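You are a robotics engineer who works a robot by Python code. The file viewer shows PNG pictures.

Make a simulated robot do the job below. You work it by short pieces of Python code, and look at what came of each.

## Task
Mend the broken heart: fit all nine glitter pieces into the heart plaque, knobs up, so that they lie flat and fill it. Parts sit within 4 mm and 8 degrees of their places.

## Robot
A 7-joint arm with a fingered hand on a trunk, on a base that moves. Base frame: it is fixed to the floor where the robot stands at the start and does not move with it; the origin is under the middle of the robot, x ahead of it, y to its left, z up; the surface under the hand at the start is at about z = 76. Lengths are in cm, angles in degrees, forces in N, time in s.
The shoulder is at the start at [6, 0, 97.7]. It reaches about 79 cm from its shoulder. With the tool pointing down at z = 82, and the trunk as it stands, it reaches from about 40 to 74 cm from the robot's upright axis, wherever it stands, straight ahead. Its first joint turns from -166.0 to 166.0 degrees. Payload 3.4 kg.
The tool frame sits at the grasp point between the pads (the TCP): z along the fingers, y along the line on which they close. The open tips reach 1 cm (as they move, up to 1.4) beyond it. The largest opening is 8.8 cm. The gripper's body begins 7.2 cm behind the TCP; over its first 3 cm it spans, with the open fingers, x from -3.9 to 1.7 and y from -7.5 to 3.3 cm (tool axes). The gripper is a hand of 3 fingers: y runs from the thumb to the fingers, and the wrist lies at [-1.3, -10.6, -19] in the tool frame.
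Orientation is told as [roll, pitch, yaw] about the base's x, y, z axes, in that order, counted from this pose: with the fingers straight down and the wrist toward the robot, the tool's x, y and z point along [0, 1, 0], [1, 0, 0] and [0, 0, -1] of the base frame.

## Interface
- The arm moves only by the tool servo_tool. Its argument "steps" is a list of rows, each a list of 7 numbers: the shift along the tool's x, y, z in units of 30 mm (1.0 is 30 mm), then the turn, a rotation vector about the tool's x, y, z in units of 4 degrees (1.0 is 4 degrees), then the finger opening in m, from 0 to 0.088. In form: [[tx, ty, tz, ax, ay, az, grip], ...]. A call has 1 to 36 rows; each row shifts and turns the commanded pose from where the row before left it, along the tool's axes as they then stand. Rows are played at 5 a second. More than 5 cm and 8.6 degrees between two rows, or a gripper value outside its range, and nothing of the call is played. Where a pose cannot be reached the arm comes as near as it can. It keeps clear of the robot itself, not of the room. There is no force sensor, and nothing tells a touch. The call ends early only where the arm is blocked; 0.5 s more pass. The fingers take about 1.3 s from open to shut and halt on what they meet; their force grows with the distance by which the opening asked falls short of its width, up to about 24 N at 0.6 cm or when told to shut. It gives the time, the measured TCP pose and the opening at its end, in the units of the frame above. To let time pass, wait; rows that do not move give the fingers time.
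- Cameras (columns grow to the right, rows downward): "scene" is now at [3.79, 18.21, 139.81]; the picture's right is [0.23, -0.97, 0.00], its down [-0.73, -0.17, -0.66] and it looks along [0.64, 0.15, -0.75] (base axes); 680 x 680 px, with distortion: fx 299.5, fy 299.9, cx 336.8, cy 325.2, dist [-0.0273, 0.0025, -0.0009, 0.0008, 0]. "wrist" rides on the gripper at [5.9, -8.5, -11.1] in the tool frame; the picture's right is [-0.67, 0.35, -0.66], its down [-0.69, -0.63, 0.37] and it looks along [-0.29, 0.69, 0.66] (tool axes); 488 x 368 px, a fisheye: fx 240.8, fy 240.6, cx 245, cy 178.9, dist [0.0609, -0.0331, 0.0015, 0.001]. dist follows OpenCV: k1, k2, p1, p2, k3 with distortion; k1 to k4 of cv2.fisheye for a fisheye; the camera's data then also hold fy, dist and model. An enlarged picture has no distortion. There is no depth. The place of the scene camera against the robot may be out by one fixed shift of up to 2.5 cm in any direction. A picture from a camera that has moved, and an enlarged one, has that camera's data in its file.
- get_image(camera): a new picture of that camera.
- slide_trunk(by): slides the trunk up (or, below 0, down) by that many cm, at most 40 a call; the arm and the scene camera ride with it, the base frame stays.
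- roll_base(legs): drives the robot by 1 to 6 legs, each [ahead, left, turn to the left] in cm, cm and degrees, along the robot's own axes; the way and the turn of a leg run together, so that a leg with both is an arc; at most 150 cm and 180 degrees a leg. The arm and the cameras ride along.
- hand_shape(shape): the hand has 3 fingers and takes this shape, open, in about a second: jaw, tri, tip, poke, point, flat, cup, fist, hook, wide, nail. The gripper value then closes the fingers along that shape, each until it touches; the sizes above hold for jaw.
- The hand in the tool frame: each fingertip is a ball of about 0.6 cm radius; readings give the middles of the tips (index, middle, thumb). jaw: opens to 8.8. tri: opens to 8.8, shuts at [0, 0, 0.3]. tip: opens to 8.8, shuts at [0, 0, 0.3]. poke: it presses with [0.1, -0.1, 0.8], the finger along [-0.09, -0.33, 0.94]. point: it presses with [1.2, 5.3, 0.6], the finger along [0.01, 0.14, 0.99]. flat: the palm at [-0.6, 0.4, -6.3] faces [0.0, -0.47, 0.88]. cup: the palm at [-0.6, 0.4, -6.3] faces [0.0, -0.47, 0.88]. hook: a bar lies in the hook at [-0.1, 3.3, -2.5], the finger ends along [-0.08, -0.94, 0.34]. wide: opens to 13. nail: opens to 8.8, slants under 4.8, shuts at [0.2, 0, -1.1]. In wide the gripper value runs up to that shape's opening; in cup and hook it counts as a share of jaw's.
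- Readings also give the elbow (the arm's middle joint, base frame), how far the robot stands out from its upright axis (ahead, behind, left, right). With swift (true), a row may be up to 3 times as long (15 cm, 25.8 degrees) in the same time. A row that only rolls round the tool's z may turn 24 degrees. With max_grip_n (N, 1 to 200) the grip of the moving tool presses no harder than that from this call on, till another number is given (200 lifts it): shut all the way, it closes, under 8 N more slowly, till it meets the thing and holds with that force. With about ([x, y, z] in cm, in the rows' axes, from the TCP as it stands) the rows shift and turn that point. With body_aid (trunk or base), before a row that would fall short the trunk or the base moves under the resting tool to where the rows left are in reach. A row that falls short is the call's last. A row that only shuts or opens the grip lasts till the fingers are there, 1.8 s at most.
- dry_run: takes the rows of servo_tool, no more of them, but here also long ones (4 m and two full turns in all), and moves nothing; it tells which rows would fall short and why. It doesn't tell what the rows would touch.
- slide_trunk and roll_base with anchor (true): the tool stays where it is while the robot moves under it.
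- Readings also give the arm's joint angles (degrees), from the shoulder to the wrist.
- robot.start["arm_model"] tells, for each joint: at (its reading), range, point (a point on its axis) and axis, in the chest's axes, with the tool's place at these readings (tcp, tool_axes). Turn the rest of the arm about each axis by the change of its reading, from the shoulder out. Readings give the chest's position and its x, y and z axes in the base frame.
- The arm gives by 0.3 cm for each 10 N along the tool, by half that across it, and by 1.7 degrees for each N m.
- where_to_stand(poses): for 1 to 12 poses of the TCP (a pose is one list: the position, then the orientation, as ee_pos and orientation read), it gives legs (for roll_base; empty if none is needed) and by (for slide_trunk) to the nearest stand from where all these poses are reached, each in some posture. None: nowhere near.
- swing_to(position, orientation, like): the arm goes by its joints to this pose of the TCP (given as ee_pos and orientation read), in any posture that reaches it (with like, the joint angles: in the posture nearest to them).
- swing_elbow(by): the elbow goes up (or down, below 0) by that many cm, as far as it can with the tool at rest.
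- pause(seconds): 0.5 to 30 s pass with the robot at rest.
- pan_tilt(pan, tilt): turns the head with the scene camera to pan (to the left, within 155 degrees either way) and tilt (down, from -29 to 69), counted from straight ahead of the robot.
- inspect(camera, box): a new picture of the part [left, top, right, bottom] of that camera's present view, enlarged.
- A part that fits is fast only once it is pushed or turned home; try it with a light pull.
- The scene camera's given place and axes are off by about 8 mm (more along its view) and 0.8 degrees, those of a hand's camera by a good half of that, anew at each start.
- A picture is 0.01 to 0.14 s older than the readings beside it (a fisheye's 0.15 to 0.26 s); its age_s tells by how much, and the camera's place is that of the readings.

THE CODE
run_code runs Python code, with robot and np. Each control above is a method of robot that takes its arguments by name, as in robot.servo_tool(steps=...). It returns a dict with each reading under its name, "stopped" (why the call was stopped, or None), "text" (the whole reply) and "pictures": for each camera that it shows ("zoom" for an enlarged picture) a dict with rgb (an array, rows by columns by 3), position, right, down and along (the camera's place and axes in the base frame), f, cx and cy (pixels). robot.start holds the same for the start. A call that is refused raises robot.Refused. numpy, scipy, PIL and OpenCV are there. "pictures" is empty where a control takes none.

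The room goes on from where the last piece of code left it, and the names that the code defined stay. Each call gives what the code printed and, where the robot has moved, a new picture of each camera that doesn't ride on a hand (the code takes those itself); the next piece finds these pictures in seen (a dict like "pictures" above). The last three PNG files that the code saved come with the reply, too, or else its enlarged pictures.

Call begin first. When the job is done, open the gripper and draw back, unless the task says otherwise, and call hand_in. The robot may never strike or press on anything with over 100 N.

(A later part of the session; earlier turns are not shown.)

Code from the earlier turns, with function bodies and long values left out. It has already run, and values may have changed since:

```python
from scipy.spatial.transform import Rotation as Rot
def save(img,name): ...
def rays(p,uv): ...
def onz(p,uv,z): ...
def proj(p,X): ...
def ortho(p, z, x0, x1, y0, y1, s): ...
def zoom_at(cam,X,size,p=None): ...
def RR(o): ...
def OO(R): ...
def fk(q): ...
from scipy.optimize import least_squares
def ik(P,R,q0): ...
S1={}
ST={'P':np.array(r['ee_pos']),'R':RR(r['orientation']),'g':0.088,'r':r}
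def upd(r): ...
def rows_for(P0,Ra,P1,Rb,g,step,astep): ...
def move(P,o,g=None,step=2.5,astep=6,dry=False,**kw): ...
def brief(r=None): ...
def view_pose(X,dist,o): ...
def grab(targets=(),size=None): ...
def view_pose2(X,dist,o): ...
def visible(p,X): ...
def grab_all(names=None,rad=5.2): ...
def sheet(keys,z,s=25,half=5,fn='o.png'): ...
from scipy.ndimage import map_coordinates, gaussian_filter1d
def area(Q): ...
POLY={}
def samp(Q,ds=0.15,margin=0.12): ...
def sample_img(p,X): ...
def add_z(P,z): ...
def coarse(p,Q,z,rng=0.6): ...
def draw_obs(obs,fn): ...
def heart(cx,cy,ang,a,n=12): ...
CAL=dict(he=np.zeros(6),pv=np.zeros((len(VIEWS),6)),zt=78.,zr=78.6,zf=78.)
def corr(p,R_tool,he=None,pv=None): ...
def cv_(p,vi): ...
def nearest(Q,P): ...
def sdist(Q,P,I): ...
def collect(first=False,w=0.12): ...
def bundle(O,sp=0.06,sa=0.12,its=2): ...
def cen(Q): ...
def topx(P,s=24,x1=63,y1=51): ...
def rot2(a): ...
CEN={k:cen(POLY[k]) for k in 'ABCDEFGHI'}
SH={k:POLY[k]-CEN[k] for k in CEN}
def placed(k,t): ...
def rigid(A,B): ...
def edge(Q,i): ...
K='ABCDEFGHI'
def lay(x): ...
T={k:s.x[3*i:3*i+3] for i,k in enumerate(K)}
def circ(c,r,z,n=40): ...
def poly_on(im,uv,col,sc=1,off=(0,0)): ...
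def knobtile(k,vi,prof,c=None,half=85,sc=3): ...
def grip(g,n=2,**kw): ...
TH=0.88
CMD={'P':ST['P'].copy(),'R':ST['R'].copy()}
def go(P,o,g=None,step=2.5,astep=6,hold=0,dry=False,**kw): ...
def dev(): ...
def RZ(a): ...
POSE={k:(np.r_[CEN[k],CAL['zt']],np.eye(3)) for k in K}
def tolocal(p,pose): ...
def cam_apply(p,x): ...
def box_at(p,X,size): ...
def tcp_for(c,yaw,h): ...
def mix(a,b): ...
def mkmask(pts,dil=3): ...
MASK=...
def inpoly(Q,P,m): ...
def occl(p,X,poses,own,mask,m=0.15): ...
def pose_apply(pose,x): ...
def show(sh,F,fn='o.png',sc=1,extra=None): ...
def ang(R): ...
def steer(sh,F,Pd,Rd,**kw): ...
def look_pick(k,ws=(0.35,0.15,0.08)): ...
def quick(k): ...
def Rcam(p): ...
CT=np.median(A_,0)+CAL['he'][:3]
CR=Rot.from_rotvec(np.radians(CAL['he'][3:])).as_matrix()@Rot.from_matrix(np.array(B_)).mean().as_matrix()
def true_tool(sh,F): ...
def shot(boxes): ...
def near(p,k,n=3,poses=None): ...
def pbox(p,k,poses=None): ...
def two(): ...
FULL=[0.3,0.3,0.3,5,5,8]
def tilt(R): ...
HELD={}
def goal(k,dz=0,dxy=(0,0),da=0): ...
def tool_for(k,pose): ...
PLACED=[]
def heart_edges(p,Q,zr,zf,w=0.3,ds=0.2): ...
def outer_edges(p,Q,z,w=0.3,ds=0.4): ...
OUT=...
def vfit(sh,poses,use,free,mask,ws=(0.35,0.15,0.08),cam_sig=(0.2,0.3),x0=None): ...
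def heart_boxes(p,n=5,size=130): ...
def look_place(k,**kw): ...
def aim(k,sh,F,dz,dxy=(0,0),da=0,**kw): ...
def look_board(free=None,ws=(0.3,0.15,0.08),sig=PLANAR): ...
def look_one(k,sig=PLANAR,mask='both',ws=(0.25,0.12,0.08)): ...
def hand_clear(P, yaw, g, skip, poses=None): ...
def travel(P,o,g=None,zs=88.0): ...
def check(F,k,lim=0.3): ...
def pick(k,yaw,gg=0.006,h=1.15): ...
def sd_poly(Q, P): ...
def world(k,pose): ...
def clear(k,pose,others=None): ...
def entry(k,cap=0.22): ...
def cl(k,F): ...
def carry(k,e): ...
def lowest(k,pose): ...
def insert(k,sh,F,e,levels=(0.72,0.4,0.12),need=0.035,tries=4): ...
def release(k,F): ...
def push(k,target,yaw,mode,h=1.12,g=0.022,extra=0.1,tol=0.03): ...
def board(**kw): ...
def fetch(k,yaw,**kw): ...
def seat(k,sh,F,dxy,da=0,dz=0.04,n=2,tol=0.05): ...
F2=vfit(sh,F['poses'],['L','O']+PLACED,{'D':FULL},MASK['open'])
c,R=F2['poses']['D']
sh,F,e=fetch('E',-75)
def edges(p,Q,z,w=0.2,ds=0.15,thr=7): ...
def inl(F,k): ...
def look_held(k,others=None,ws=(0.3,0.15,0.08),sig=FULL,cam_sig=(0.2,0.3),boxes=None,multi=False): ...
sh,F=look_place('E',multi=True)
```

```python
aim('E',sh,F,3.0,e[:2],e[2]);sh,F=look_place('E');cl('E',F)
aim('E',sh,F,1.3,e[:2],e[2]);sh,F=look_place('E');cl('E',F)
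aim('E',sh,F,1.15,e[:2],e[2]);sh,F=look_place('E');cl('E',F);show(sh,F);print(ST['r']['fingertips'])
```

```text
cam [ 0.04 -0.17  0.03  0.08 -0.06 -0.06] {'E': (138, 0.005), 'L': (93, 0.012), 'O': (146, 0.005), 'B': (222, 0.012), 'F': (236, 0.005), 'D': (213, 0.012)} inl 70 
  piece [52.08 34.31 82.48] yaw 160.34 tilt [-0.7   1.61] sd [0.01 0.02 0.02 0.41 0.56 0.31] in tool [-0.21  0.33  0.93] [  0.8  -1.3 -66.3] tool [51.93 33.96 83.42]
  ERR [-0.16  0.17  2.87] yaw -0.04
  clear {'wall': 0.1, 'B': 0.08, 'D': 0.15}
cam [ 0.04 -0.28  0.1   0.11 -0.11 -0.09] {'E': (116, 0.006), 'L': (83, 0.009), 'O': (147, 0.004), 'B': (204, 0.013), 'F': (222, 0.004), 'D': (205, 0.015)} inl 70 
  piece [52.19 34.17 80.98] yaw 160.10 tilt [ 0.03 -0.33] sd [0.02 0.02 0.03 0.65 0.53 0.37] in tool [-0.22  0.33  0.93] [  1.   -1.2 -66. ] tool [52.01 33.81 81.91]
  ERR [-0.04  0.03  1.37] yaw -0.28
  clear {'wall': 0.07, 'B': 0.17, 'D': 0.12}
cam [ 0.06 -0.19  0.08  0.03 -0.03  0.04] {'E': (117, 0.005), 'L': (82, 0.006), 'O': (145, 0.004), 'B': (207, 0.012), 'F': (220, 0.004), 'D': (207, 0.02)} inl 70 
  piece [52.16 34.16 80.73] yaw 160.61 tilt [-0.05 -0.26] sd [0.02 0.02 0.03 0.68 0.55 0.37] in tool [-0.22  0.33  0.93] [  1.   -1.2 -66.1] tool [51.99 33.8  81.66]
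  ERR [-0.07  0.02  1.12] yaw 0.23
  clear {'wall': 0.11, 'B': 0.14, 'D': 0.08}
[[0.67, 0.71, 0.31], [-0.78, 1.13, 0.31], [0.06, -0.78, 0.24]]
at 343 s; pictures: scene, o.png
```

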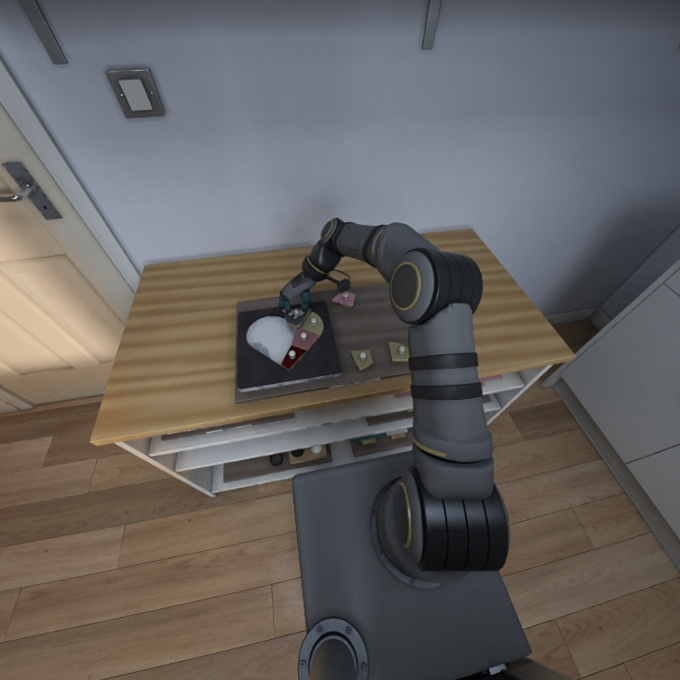

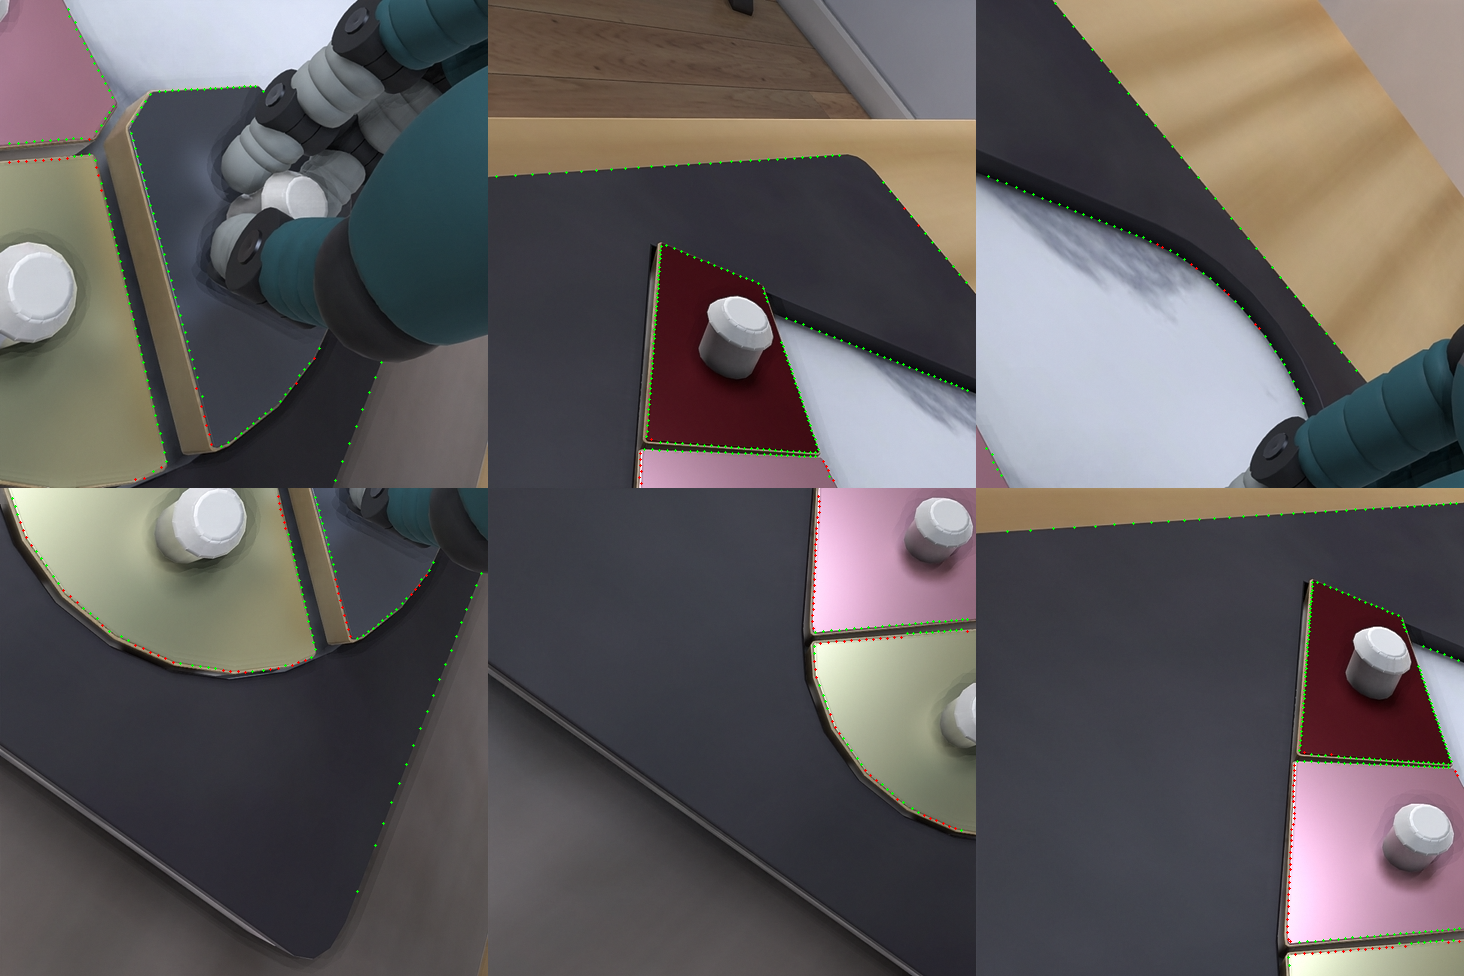

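```python
def hand_caps(P,R,g):
    ty=max(1.0,0.6+g*50);C=[]
    for x in(0.68,-0.68):
        pts=[(x,ty,0.3),(x*1.1,ty+0.85,-0.6),(x*1.3,ty+1.8,-2.1),(x*1.5,3.0,-5.9)]
        C+=[(pts[i],pts[i+1],0.85+0.1*i) for i in range(3)]
    pts=[(0,-ty,0.3),(0,-ty-0.85,-0.9),(0,-ty-1.8,-3.3),(0,-2.2,-7)]
    C+=[(pts[i],pts[i+1],(0.85,1.05,1.7)[i]) for i in range(3)]
    C+=[((0,2.5,-6.3),(-1,-4,-10.5),2.7),((-1,-4,-11),(-1.3,-10.6,-19),4.6),((5.9,-8.5,-11.1),(5.9,-8.5,-11.2),2.8),((5.9,-8.5,-11.1),(0,-7,-14),1.2)]
    return [(P+R@np.array(a),P+R@np.array(b),r_) for a,b,r_ in C]
def occl2(p,X,poses,own,mask,m):
    if not isinstance(mask,list): return occl(p,X,poses,own,mask,m)
    bad=occl(p,X,poses,own,ZM,m);cam=p['position'];d=X-cam;d/=np.linalg.norm(d,axis=1)[:,None]
    for a,b,r_ in mask:
        for t in np.linspace(0,1,8):
            q=a+(b-a)*t-cam;bad|=np.linalg.norm(np.cross(d,q),axis=1)<r_
    return bad
ZM=np.zeros((736,976),np.uint8)
def mfit(shots,poses,use,free,ws=(0.2,0.12,0.08)):
    fk_=list(free);n0=6*len(shots);x=np.zeros(n0+6*len(fk_))
    sig=np.concatenate([[s['sig'][0]]*3+[s['sig'][1]]*3 for s in shots]+[free[k] for k in fk_])
    STQ={'L':POLY['L'],'O':OUT}
    def cur(x): return {k:(pose_apply(v,x[n0+6*fk_.index(k):n0+6+6*fk_.index(k)]) if k in free else v) for k,v in poses.items()}
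    for w in ws:
        ps=cur(x);obs=[]
        for si,sh in enumerate(shots):
          xc=x[6*si:6*si+6];pf=cam_apply(sh['p'],xc)
          for zi,z0 in enumerate(sh['z']):
            z=cam_apply(z0,xc);Wd=z0['rgb'].shape[0]
            for k in use:
                if k in STQ:
                    X=heart_edges(z,POLY['L'],CAL['zr'],CAL['zf'],w=w,ds=0.25)[0] if k=='L' else outer_edges(z,OUT,CAL['zr'],w=w)
                    if len(X)==0:continue
                    ok=~occl2(pf,X,ps,None,sh['mask'],0.15+w)
                    if k=='L':
                        for kk,(c,R) in ps.items():
                            if c[2]<CAL['zf']+TH+0.9 and c[1]>27: ok&=~inpoly(SH[kk]@R[:2,:2].T+c[:2],X[:,:2],0.6)
                    X=X[ok];Q=STQ[k];Pl=X[:,:2];zz=X[:,2]
                else:
                    c,R=ps[k];u,v=proj(z,c)[0]
                    if not(-250<u<Wd+250 and -250<v<Wd+250):continue
                    E,_=edges(tolocal(z,ps[k]),SH[k],0,w=w,ds=0.15)
                    if len(E)==0:continue
                    X=add_z(E,0)@R.T+c;ok=~occl2(pf,X,ps,k,sh['mask'],0.12);X=X[ok];Pl=E[ok];Q=SH[k];zz=np.zeros(len(X))
                if len(X)<2:continue
                uv=proj(z,X);obs.append(dict(k=k,si=si,zi=zi,uv=uv,ray=rays(z0,uv),I=nearest(Q,Pl)[0],zz=zz))
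        def res(x):
            ps=cur(x);dRs=[Rot.from_rotvec(np.radians(x[6*i+3:6*i+6])).as_matrix() for i in range(len(shots))];out=[]
            for o in obs:
                i=o['si'];pos=shots[i]['p']['position']+x[6*i:6*i+3];d=o['ray']@dRs[i].T;cl=pos
                if o['k'] in STQ:Q=STQ[o['k']]
                else:c,R=ps[o['k']];d=d@R;cl=R.T@(pos-c);Q=SH[o['k']]
                out.append(sdist(Q,cl[:2]+d[:,:2]*((o['zz']-cl[2])/d[:,2])[:,None],o['I']))
            return out
        sc=max(0.03,w/5)
        def f(x):
            r=np.concatenate(res(x))/sc;r=np.sign(r)*np.sqrt(np.log1p(r*r));return np.r_[r*0.8,x/sig]
        s=least_squares(f,x);x=s.x
    for o,r_ in zip(obs,res(x)):o['r']=r_
    out=[]
    for si in range(len(shots)):
        ob=[o for o in obs if o['si']==si]
        st={k:(sum(len(o['r']) for o in ob if o['k']==k),round(float(np.median(abs(np.concatenate([o['r'] for o in ob if o['k']==k])))),3)) for k in use if any(o['k']==k for o in ob)}
        out.append(dict(x=x,cam=x[6*si:6*si+6],poses=cur(x),obs=ob,st=st))
    return out
# scene camera correction from the early empty-board pictures
P00={k:(np.r_[CEN[k],CAL['zt']],np.eye(3)) for k in K}
uv=[(375,530),(342,228)];Xs=[[*POLY['L'][0],CAL['zr']],[*POLY['L'][13],CAL['zf']]]
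d0=np.mean([np.array(X)-onz(S1['L'],u,X[2])[0] for u,X in zip(uv,Xs)],0);print(d0)
x0=np.r_[d0,0,0,0]
s1=dict(p=cam_apply(S1['L'],x0),z=[cam_apply(S1['L'],x0),cam_apply(S1['P'],x0)],mask=[],sig=(2,1.5))
Fs=mfit([s1],P00,list('LO')+list(K),{},ws=(0.7,0.5,0.35,0.2,0.1))[0];SCX=x0+Fs['cam'];print(SCX.round(2),Fs['st'])
def scene_shot(centres,size=114):
    p=robot.get_image(camera='scene')['pictures']['scene'];pc=cam_apply(p,SCX);zs=[]
    for X in centres:
        u,v=proj(pc,X)[0];l=int(u-size/2);t=int(v-size/2);zs.append(cam_apply(robot.inspect(camera='scene',box=[l,t,l+size,t+size])['pictures']['zoom'],SCX))
    return dict(p=pc,z=zs,mask=hand_caps(ST['P'],ST['R'],ST['g']),sig=(0.3,0.3))
def look2(k,sh=None,F=None):
    if sh is None: sh,F=look_place(k)
    ss=scene_shot([(47,37.5,79.3)])
    s0=dict(p=cam_apply(sh['p'],F['cam']),z=[cam_apply(z_,F['cam']) for z_ in sh['z']],mask=MASK['grip'],sig=(0.2,0.3))
    Fw,Fs=mfit([s0,ss],F['poses'],['L','O',k]+PLACED,{k:FULL},ws=(0.4,0.2,0.1))
    sh2=dict(sh);sh2.update(p=s0['p'],z=s0['z']);Pt,Rt=true_tool(sh2,Fw);c,R=Fw['poses'][k]
    print('  2cam',Fs['cam'].round(2),Fs['st'],'\n  ERR',(c-goal(k)[0]).round(2),'yaw %.2f'%((ang(R)-T[k][2]+180)%360-180),'tilt',tilt(R).round(1),'in tool',(Rt.T@(c-Pt)).round(2));cl(k,Fw)
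    return sh2,Fw,ss,Fs
sh2,Fw,ss,Fs=look2('E');show(ss,Fs,sc=2)
```

```text
[ 0.77803329 -0.06446135  0.        ]
[ 1.14  0.06 -1.99 -0.61 -0.71  0.79] {'L': (235, 0.029), 'O': (100, 0.01), 'A': (149, 0.029), 'B': (115, 0.007), 'C': (109, 0.01), 'D': (122, 0.019), 'E': (91, 0.01), 'F': (107, 0.008), 'G': (112, 0.058), 'H': (121, 0.029), 'I': (101, 0.015)}
cam [ 0.06 -0.19  0.09  0.03 -0.03  0.04] {'E': (117, 0.005), 'L': (82, 0.007), 'O': (146, 0.004), 'B': (207, 0.012), 'F': (220, 0.004), 'D': (207, 0.021)} inl 71 
  piece [52.17 34.16 80.74] yaw 160.65 tilt [-0.09 -0.13] sd [0.02 0.02 0.03 0.63 0.55 0.37] in tool [-0.22  0.33  0.93] [  0.8  -1.2 -66.1] tool [51.99 33.8  81.66]
  ERR [-0.07  0.02  1.12] yaw 0.27
  2cam [ 0.3  -0.46  0.21  0.32  0.28  0.15] {'L': (98, 0.019), 'O': (81, 0.012), 'E': (79, 0.011), 'B': (119, 0.032), 'F': (118, 0.008), 'D': (119, 0.035)} 
  ERR [-0.09  0.02  1.11] yaw -0.37 tilt [-0.6 -0.8] in tool [-0.2   0.33  0.94]
  clear {'wall': 0.12, 'B': 0.13, 'D': 0.09}
at 343 s; pictures: scene, o.png
```

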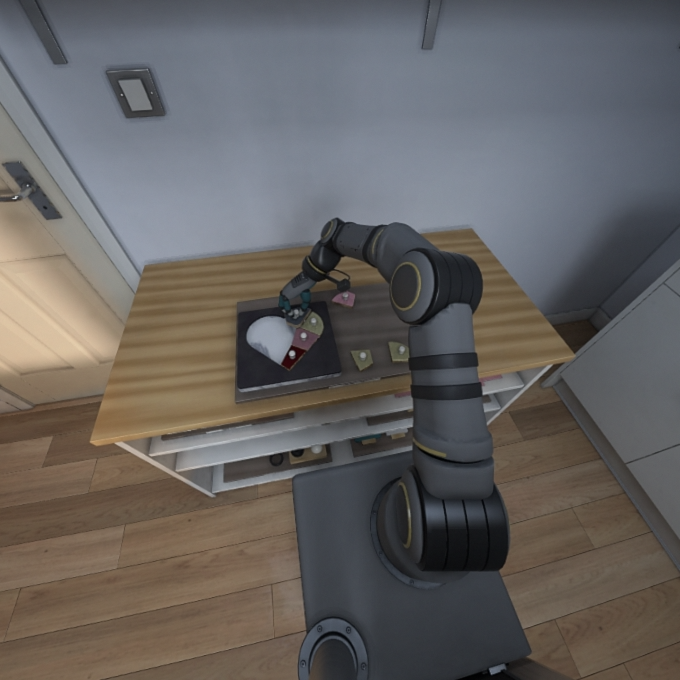

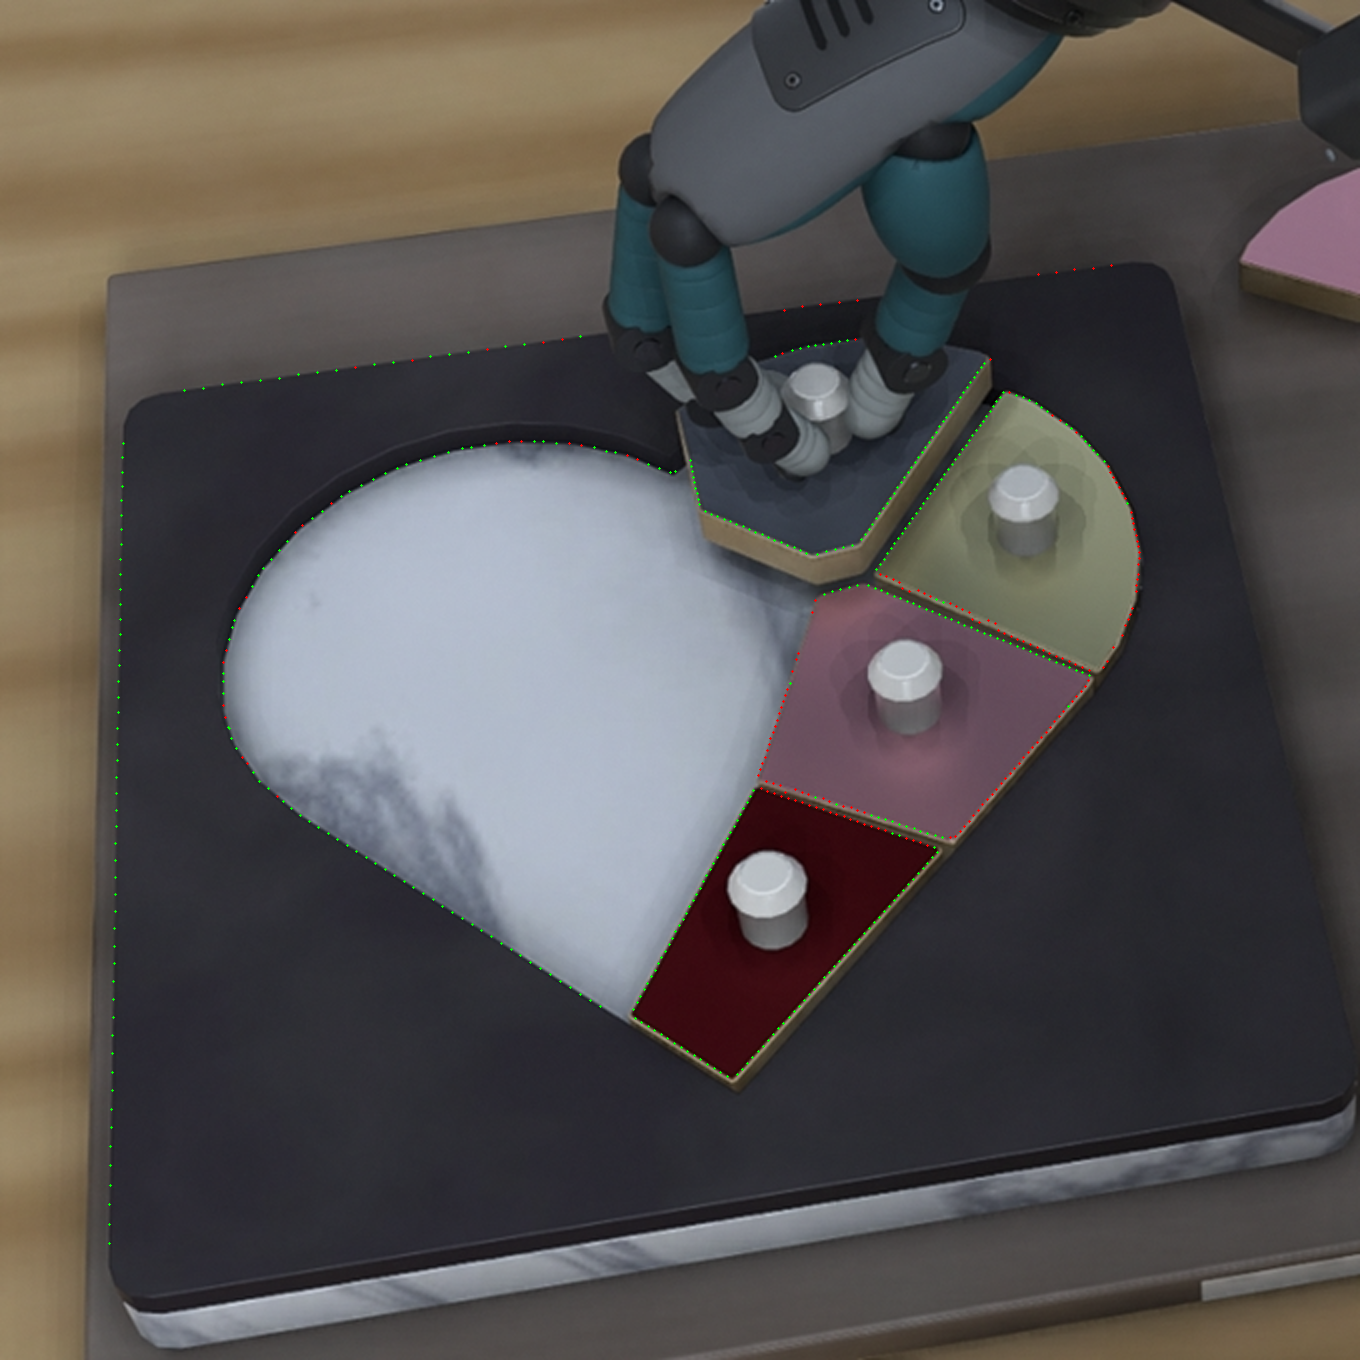

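```python
sh,F,ok=insert('E',sh,F,e)
if ok:
    sh,F=seat('E',sh,F,(0.03,-0.03),0)
    sh,F=release('E',F)
    save(scene_shot([(47,37.5,79.3)])['z'][0]['rgb'],'o2.png')
```

```text
cam [ 0.18 -0.2   0.14 -0.05  0.01  0.06] {'E': (116, 0.006), 'L': (82, 0.007), 'O': (139, 0.005), 'B': (205, 0.012), 'F': (220, 0.003), 'D': (201, 0.024)} inl 69 
  piece [52.05 34.19 80.41] yaw 159.97 tilt [-0.31 -0.1 ] sd [0.02 0.02 0.03 0.66 0.55 0.37] in tool [-0.22  0.33  0.93] [  1.3  -1.6 -65.9] tool [51.87 33.83 81.34]
  ERR [-0.19  0.05  0.79] yaw -0.40
  clear {'wall': 0.18, 'B': 0.03, 'D': 0.05}
cam [ 0.16 -0.19  0.09  0.1  -0.05 -0.06] {'E': (116, 0.013), 'L': (82, 0.008), 'O': (145, 0.004), 'B': (209, 0.013), 'F': (218, 0.004), 'D': (202, 0.015)} inl 66 
  piece [52.11 34.24 80.4 ] yaw 160.78 tilt [1.22 0.23] sd [0.02 0.03 0.03 0.89 0.61 0.4 ] in tool [-0.22  0.34  0.9 ] [  0.9  -0.4 -66.2] tool [51.94 33.86 81.29]
  ERR [-0.12  0.1   0.78] yaw 0.40
  clear {'wall': 0.12, 'B': 0.1, 'D': 0.11}
cam [ 0.07 -0.12 -0.06  0.03 -0.15  0.03] {'E': (118, 0.013), 'L': (83, 0.007), 'O': (133, 0.004), 'B': (201, 0.013), 'F': (220, 0.003), 'D': (199, 0.021)} inl 64 
  piece [52.18 34.2  80.09] yaw 162.31 tilt [-0.39  0.07] sd [0.02 0.03 0.03 0.93 0.61 0.43] in tool [-0.23  0.31  0.89] [  0.8  -0.8 -68.4] tool [51.98 33.87 80.99]
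  ERR [-0.06  0.06  0.48] yaw 1.93
  clear {'wall': 0.09, 'B': 0.15, 'D': 0.05}
cam [ 0.02 -0.26  0.08  0.09 -0.01 -0.06] {'E': (117, 0.012), 'L': (89, 0.009), 'O': (109, 0.004), 'B': (202, 0.012), 'F': (223, 0.004), 'D': (193, 0.016)} inl 64 
  piece [52.17 34.2  79.71] yaw 160.56 tilt [ 1.12 -0.48] sd [0.02 0.02 0.02 0.91 0.59 0.41] in tool [-0.24  0.29  0.86] [  1.3   0.1 -68.6] tool [51.95 33.89 80.56]
  ERR [-0.06  0.06  0.09] yaw 0.19
  clear {'wall': 0.09, 'B': 0.15, 'D': 0.11}
cam [ 0.04 -0.04  0.02  0.06  0.   -0.03] {'E': (118, 0.012), 'L': (81, 0.007), 'O': (138, 0.004), 'B': (195, 0.01), 'F': (218, 0.003), 'D': (197, 0.018)} inl 64 
  piece [52.18 34.19 79.71] yaw 160.53 tilt [ 1.14 -0.47] sd [0.02 0.03 0.02 0.94 0.6  0.42] in tool [-0.19  0.32  0.83] [  1.3   0.1 -68.6] tool [52.01 33.85 80.53]
  ERR [-0.06  0.04  0.09] yaw 0.15
  clear {'wall': 0.09, 'B': 0.16, 'D': 0.11}
cam [-0.03 -0.2   0.01  0.16 -0.07 -0.04] {'E': (116, 0.012), 'L': (87, 0.01), 'O': (107, 0.007), 'B': (164, 0.016), 'F': (150, 0.004), 'D': (216, 0.015)} inl 63 
  piece [52.24 34.15 79.7 ] yaw 160.09 tilt [ 1.25 -0.71] sd [0.02 0.03 0.03 0.9  0.64 0.41] in tool [-0.19  0.35  0.8 ] [  1.6   0.2 -68.1] tool [52.07 33.78 80.5 ]
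  ERR [0.   0.01 0.09] yaw -0.29
  clear {'wall': 0.03, 'B': 0.21, 'D': 0.13}
cam [ 0.11 -0.24  0.    0.24 -0.07 -0.08] {'L': (111, 0.012), 'O': (117, 0.004), 'B': (423, 0.009), 'F': (358, 0.004), 'D': (412, 0.017), 'E': (266, 0.006)}
  B err [-0.07 -0.01 -0.  ] yaw 0.87 tilt [-0.  0.] sd [0.01 0.01 0.   0.   0.   0.1 ]
  F err [-0.03 -0.01 -0.  ] yaw -0.59 tilt [-0. -0.] sd [0.01 0.01 0.   0.   0.   0.08]
  D err [ 0.01 -0.09  0.  ] yaw -0.15 tilt [0. 0.] sd [0.01 0.01 0.   0.   0.   0.09]
  E err [ 0.05 -0.    0.  ] yaw -0.48 tilt [-0.  0.] sd [0.01 0.01 0.   0.   0.   0.12]
  full E [ 0.03 -0.04  0.07] tilt [-0.5  0.9]
  clear {'wall': -0.01, 'B': 0.23, 'D': 0.2}
at 358 s; pictures: scene, o.png, o2.png
```

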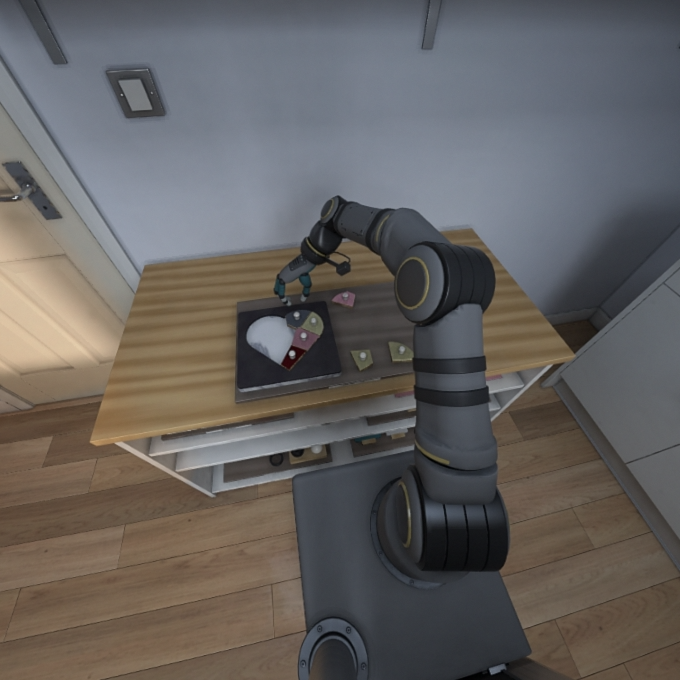

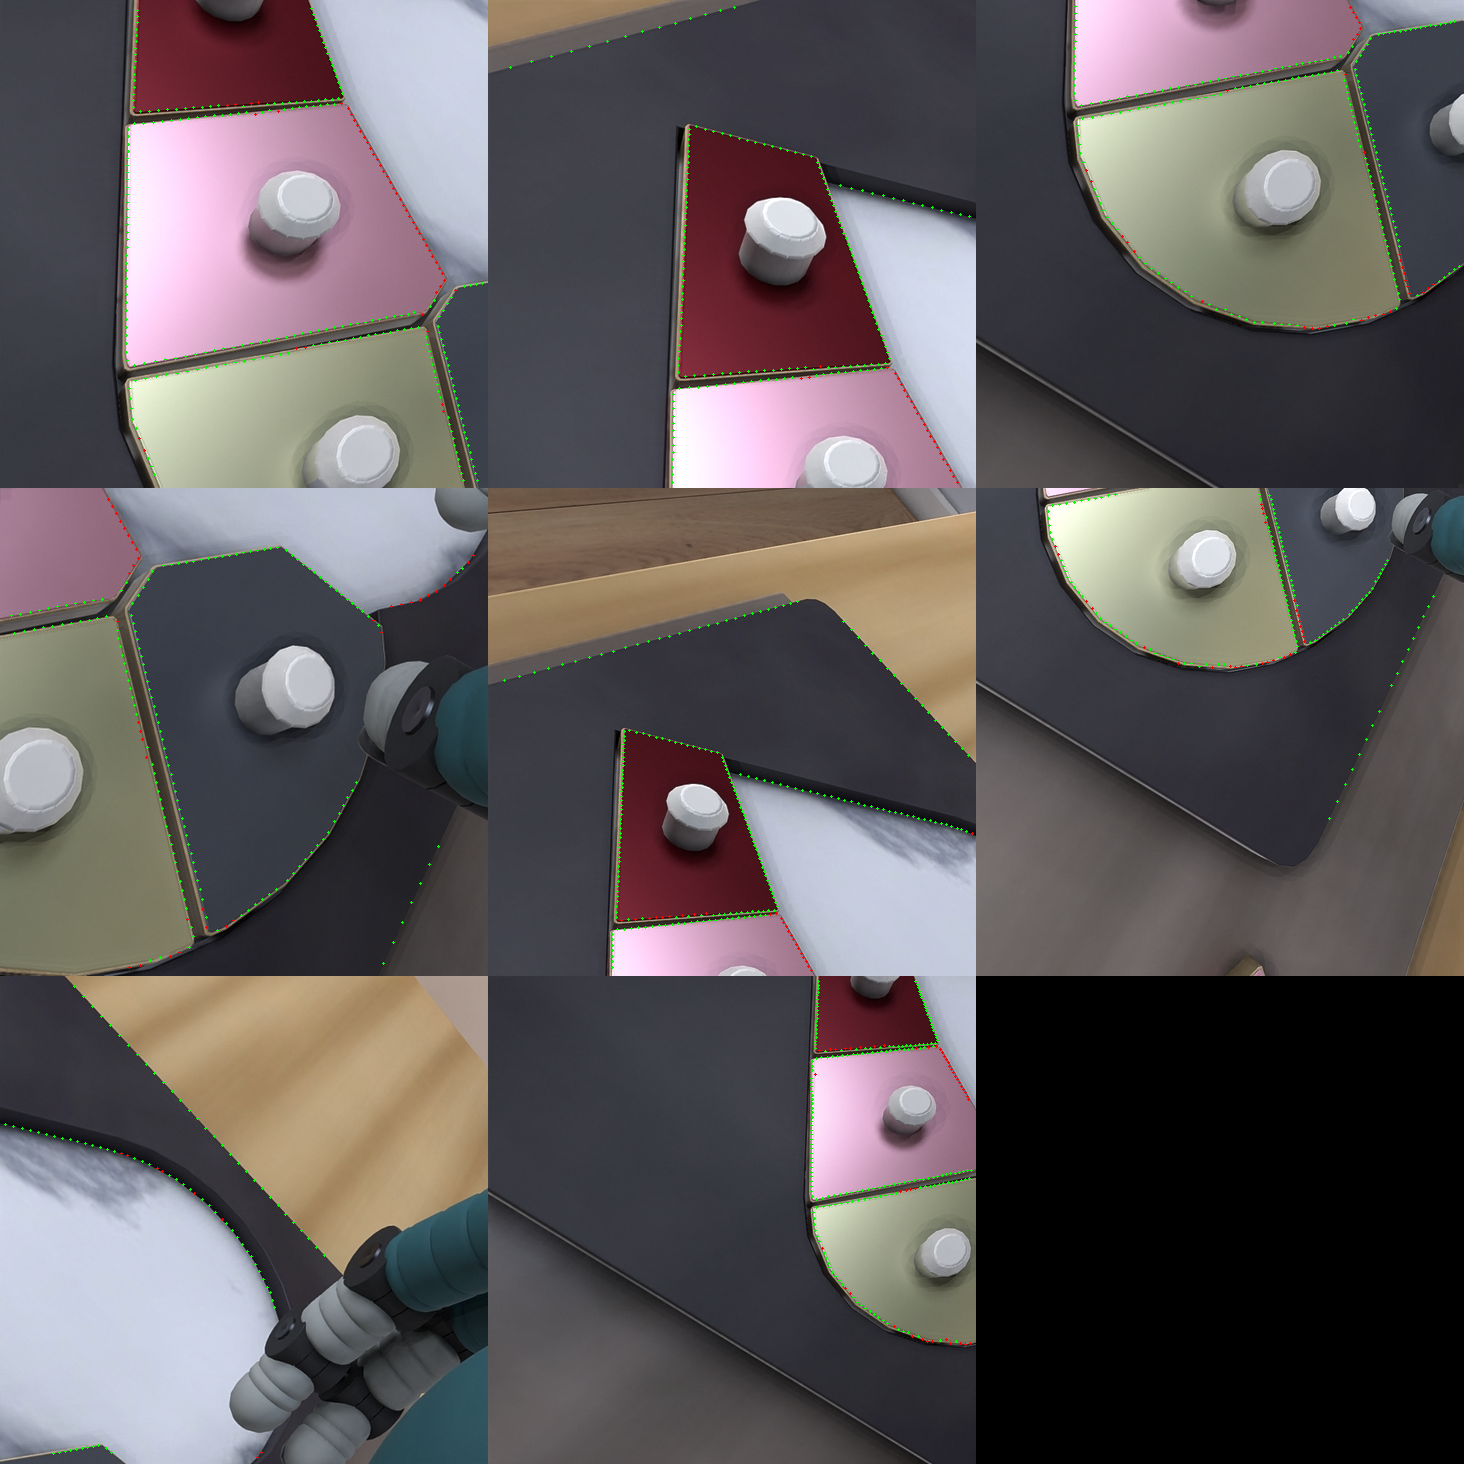

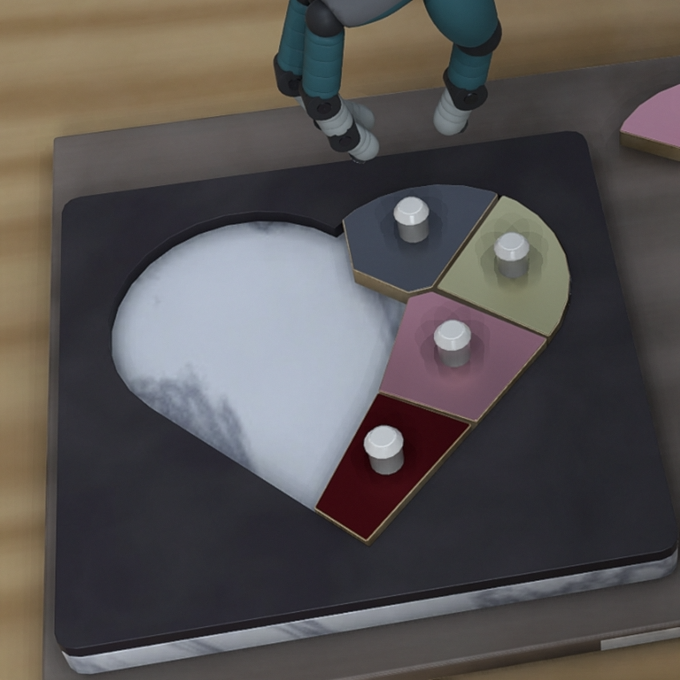

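```python
for yw in (90,105,115,125): print(yw,round(hand_clear(tcp_for(goal('G')[0],yw,0),yw,0.02,'G'),2))
def sane(k,F):
    h=HELD[k];t=OO(h[1].T)
    assert inl(F,k)>40 and abs(h[0][0])<0.3 and 0.1<h[0][1]<0.55 and 0.8<h[0][2]<1.3 and abs(t[0])<8 and abs(t[1])<9,('odd grip',h[0],t)
def fetch(k,yaw,**kw):
    sh,F=pick(k,yaw,**kw);sane(k,F)
    e=entry(k);sh,F=carry(k,e);show(sh,F);sane(k,F)
    aim(k,sh,F,1.4,e[:2],e[2]);sh,F=look_place(k);cl(k,F);show(sh,F);sane(k,F)
    aim(k,sh,F,1.15,e[:2],e[2]);sh,F=look_place(k);cl(k,F);show(sh,F)
    return sh,F,e
sh,F,e=fetch('G',-25)
sh2,Fw,ss,Fs=look2('G',sh,F);show(ss,Fs,'o1.png')
```

```text
90 0.51
105 1.24
115 1.65
125 1.98
clear 6.47
cam [ 0.   -0.02 -0.05  0.26 -0.21 -0.1 ] pc [-0.01  0.02  0.11] {'G': (92, 0.007), 'B': (254, 0.012), 'D': (249, 0.016), 'E': (268, 0.013)} knob in tool [-0.07  0.49  5.34] ori [  0.22  -0.4  -25.11] true-cmd [-0.09  0.13 -0.13]
cam [ 0.04 -0.11  0.04  0.15  0.14  0.15] pc [ 0.06 -0.09  0.49] {'G': (88, 0.007), 'B': (191, 0.013), 'D': (227, 0.022), 'A': (106, 0.021)} knob in tool [0.09 0.18 3.21] ori [ -0.09   0.19 -24.77] true-cmd [ 0.01 -0.07  0.08]
cam [ 0.01 -0.12  0.1   0.25  0.02  0.18] pc [-0.04  0.06 -0.65] {'G': (55, 0.009), 'B': (127, 0.008), 'A': (107, 0.02)} knob in tool [0.06 0.24 1.17] ori [ 1.000e-02  1.300e-01 -2.484e+01] true-cmd [-0.05 -0.06 -0.05]
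0.99 [[0.57, 0.99, 0.33], [-0.66, 0.98, 0.26], [-0.04, -0.83, 0.19]]
cam [ 0.07 -0.17  0.1   0.07  0.11  0.35] {'G': (73, 0.002), 'B': (182, 0.014), 'D': (222, 0.015), 'A': (107, 0.012)} inl 59 
  piece [38.64 20.5  78.33] yaw -5.36 tilt [0.69 1.22] sd [0.02 0.04 0.07 1.17 0.9  0.51] in tool [0.01 0.43 1.15] [ -0.4  -1.1 -19.4] tool [38.25 20.68 79.49]
cam [ 0.12 -0.07  0.14  0.09  0.14  0.24] {'G': (73, 0.004), 'B': (196, 0.015), 'D': (224, 0.02), 'A': (107, 0.015)} inl 59 
  piece [38.61 20.52 79.61] yaw -5.12 tilt [1.67 2.12] sd [0.02 0.04 0.07 1.1  0.81 0.44] in tool [0.03 0.43 1.11] [ -0.8  -2.3 -19.6] tool [38.22 20.67 80.72]
0.89 [[0.57, 0.99, 0.33], [-0.66, 0.98, 0.26], [0.09, -0.74, 0.24]]
entry [ 0.24 -0.    0.03] {'wall': np.float64(0.22), 'B': np.float64(0.27), 'F': np.float64(0.22)}
tool ori [ -0.8  -2.3 120.8] hand clear 2.09
cam [ 0.16 -0.2  -0.06  0.19  0.03  0.03] {'G': (190, 0.002), 'L': (78, 0.008), 'O': (122, 0.007), 'B': (145, 0.025), 'F': (297, 0.004), 'D': (34, 0.02), 'E': (33, 0.018)} inl 67 
  piece [43.22 39.45 83.24] yaw 140.32 tilt [-0.   -0.31] sd [0.01 0.03 0.04 0.58 0.75 0.35] in tool [0.06 0.43 1.08] [ -0.7  -2.8 -19.7] tool [43.5  39.06 84.3 ]
  ERR [ 0.3  -0.16  3.63] yaw 0.00
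cam [ 0.14 -0.17  0.04  0.11 -0.14  0.04] {'G': (157, 0.002), 'L': (52, 0.014), 'O': (110, 0.005), 'B': (108, 0.024), 'F': (232, 0.005), 'E': (21, 0.011)} inl 70 
  piece [43.14 39.64 80.91] yaw 142.60 tilt [-0.3  -0.66] sd [0.01 0.03 0.04 0.51 0.79 0.41] in tool [0.03 0.43 1.1 ] [ -0.5  -3.2 -22. ] tool [43.39 39.24 81.99]
  ERR [0.23 0.04 1.3 ] yaw 2.29
  clear {'wall': 0.15, 'B': 0.4, 'F': 0.14}
cam [ 0.04 -0.28 -0.01  0.1  -0.08  0.02] {'G': (155, 0.002), 'L': (47, 0.009), 'O': (110, 0.006), 'B': (108, 0.021), 'F': (220, 0.005), 'D': (33, 0.014), 'E': (25, 0.014)} inl 70 
  piece [43.14 39.57 80.8 ] yaw 140.70 tilt [-0.26  0.34] sd [0.01 0.03 0.04 0.52 0.77 0.39] in tool [0.03 0.43 1.1 ] [ -0.6  -3.2 -22. ] tool [43.39 39.15 81.88]
  ERR [ 0.22 -0.03  1.18] yaw 0.39
  clear {'wall': 0.25, 'B': 0.25, 'F': 0.17}
  2cam [ 0.3  -0.43  0.25  0.25  0.29  0.18] {'L': (69, 0.014), 'O': (63, 0.01), 'G': (58, 0.06), 'B': (127, 0.03), 'F': (118, 0.009), 'D': (85, 0.034), 'E': (50, 0.017)} 
  ERR [ 0.22 -0.09  1.24] yaw -0.03 tilt [-1.2 -0. ] in tool [0.06 0.38 1.04]
  clear {'wall': 0.27, 'B': 0.17, 'F': 0.13}
at 387 s; pictures: scene, o2.png, o.png, o1.png
```

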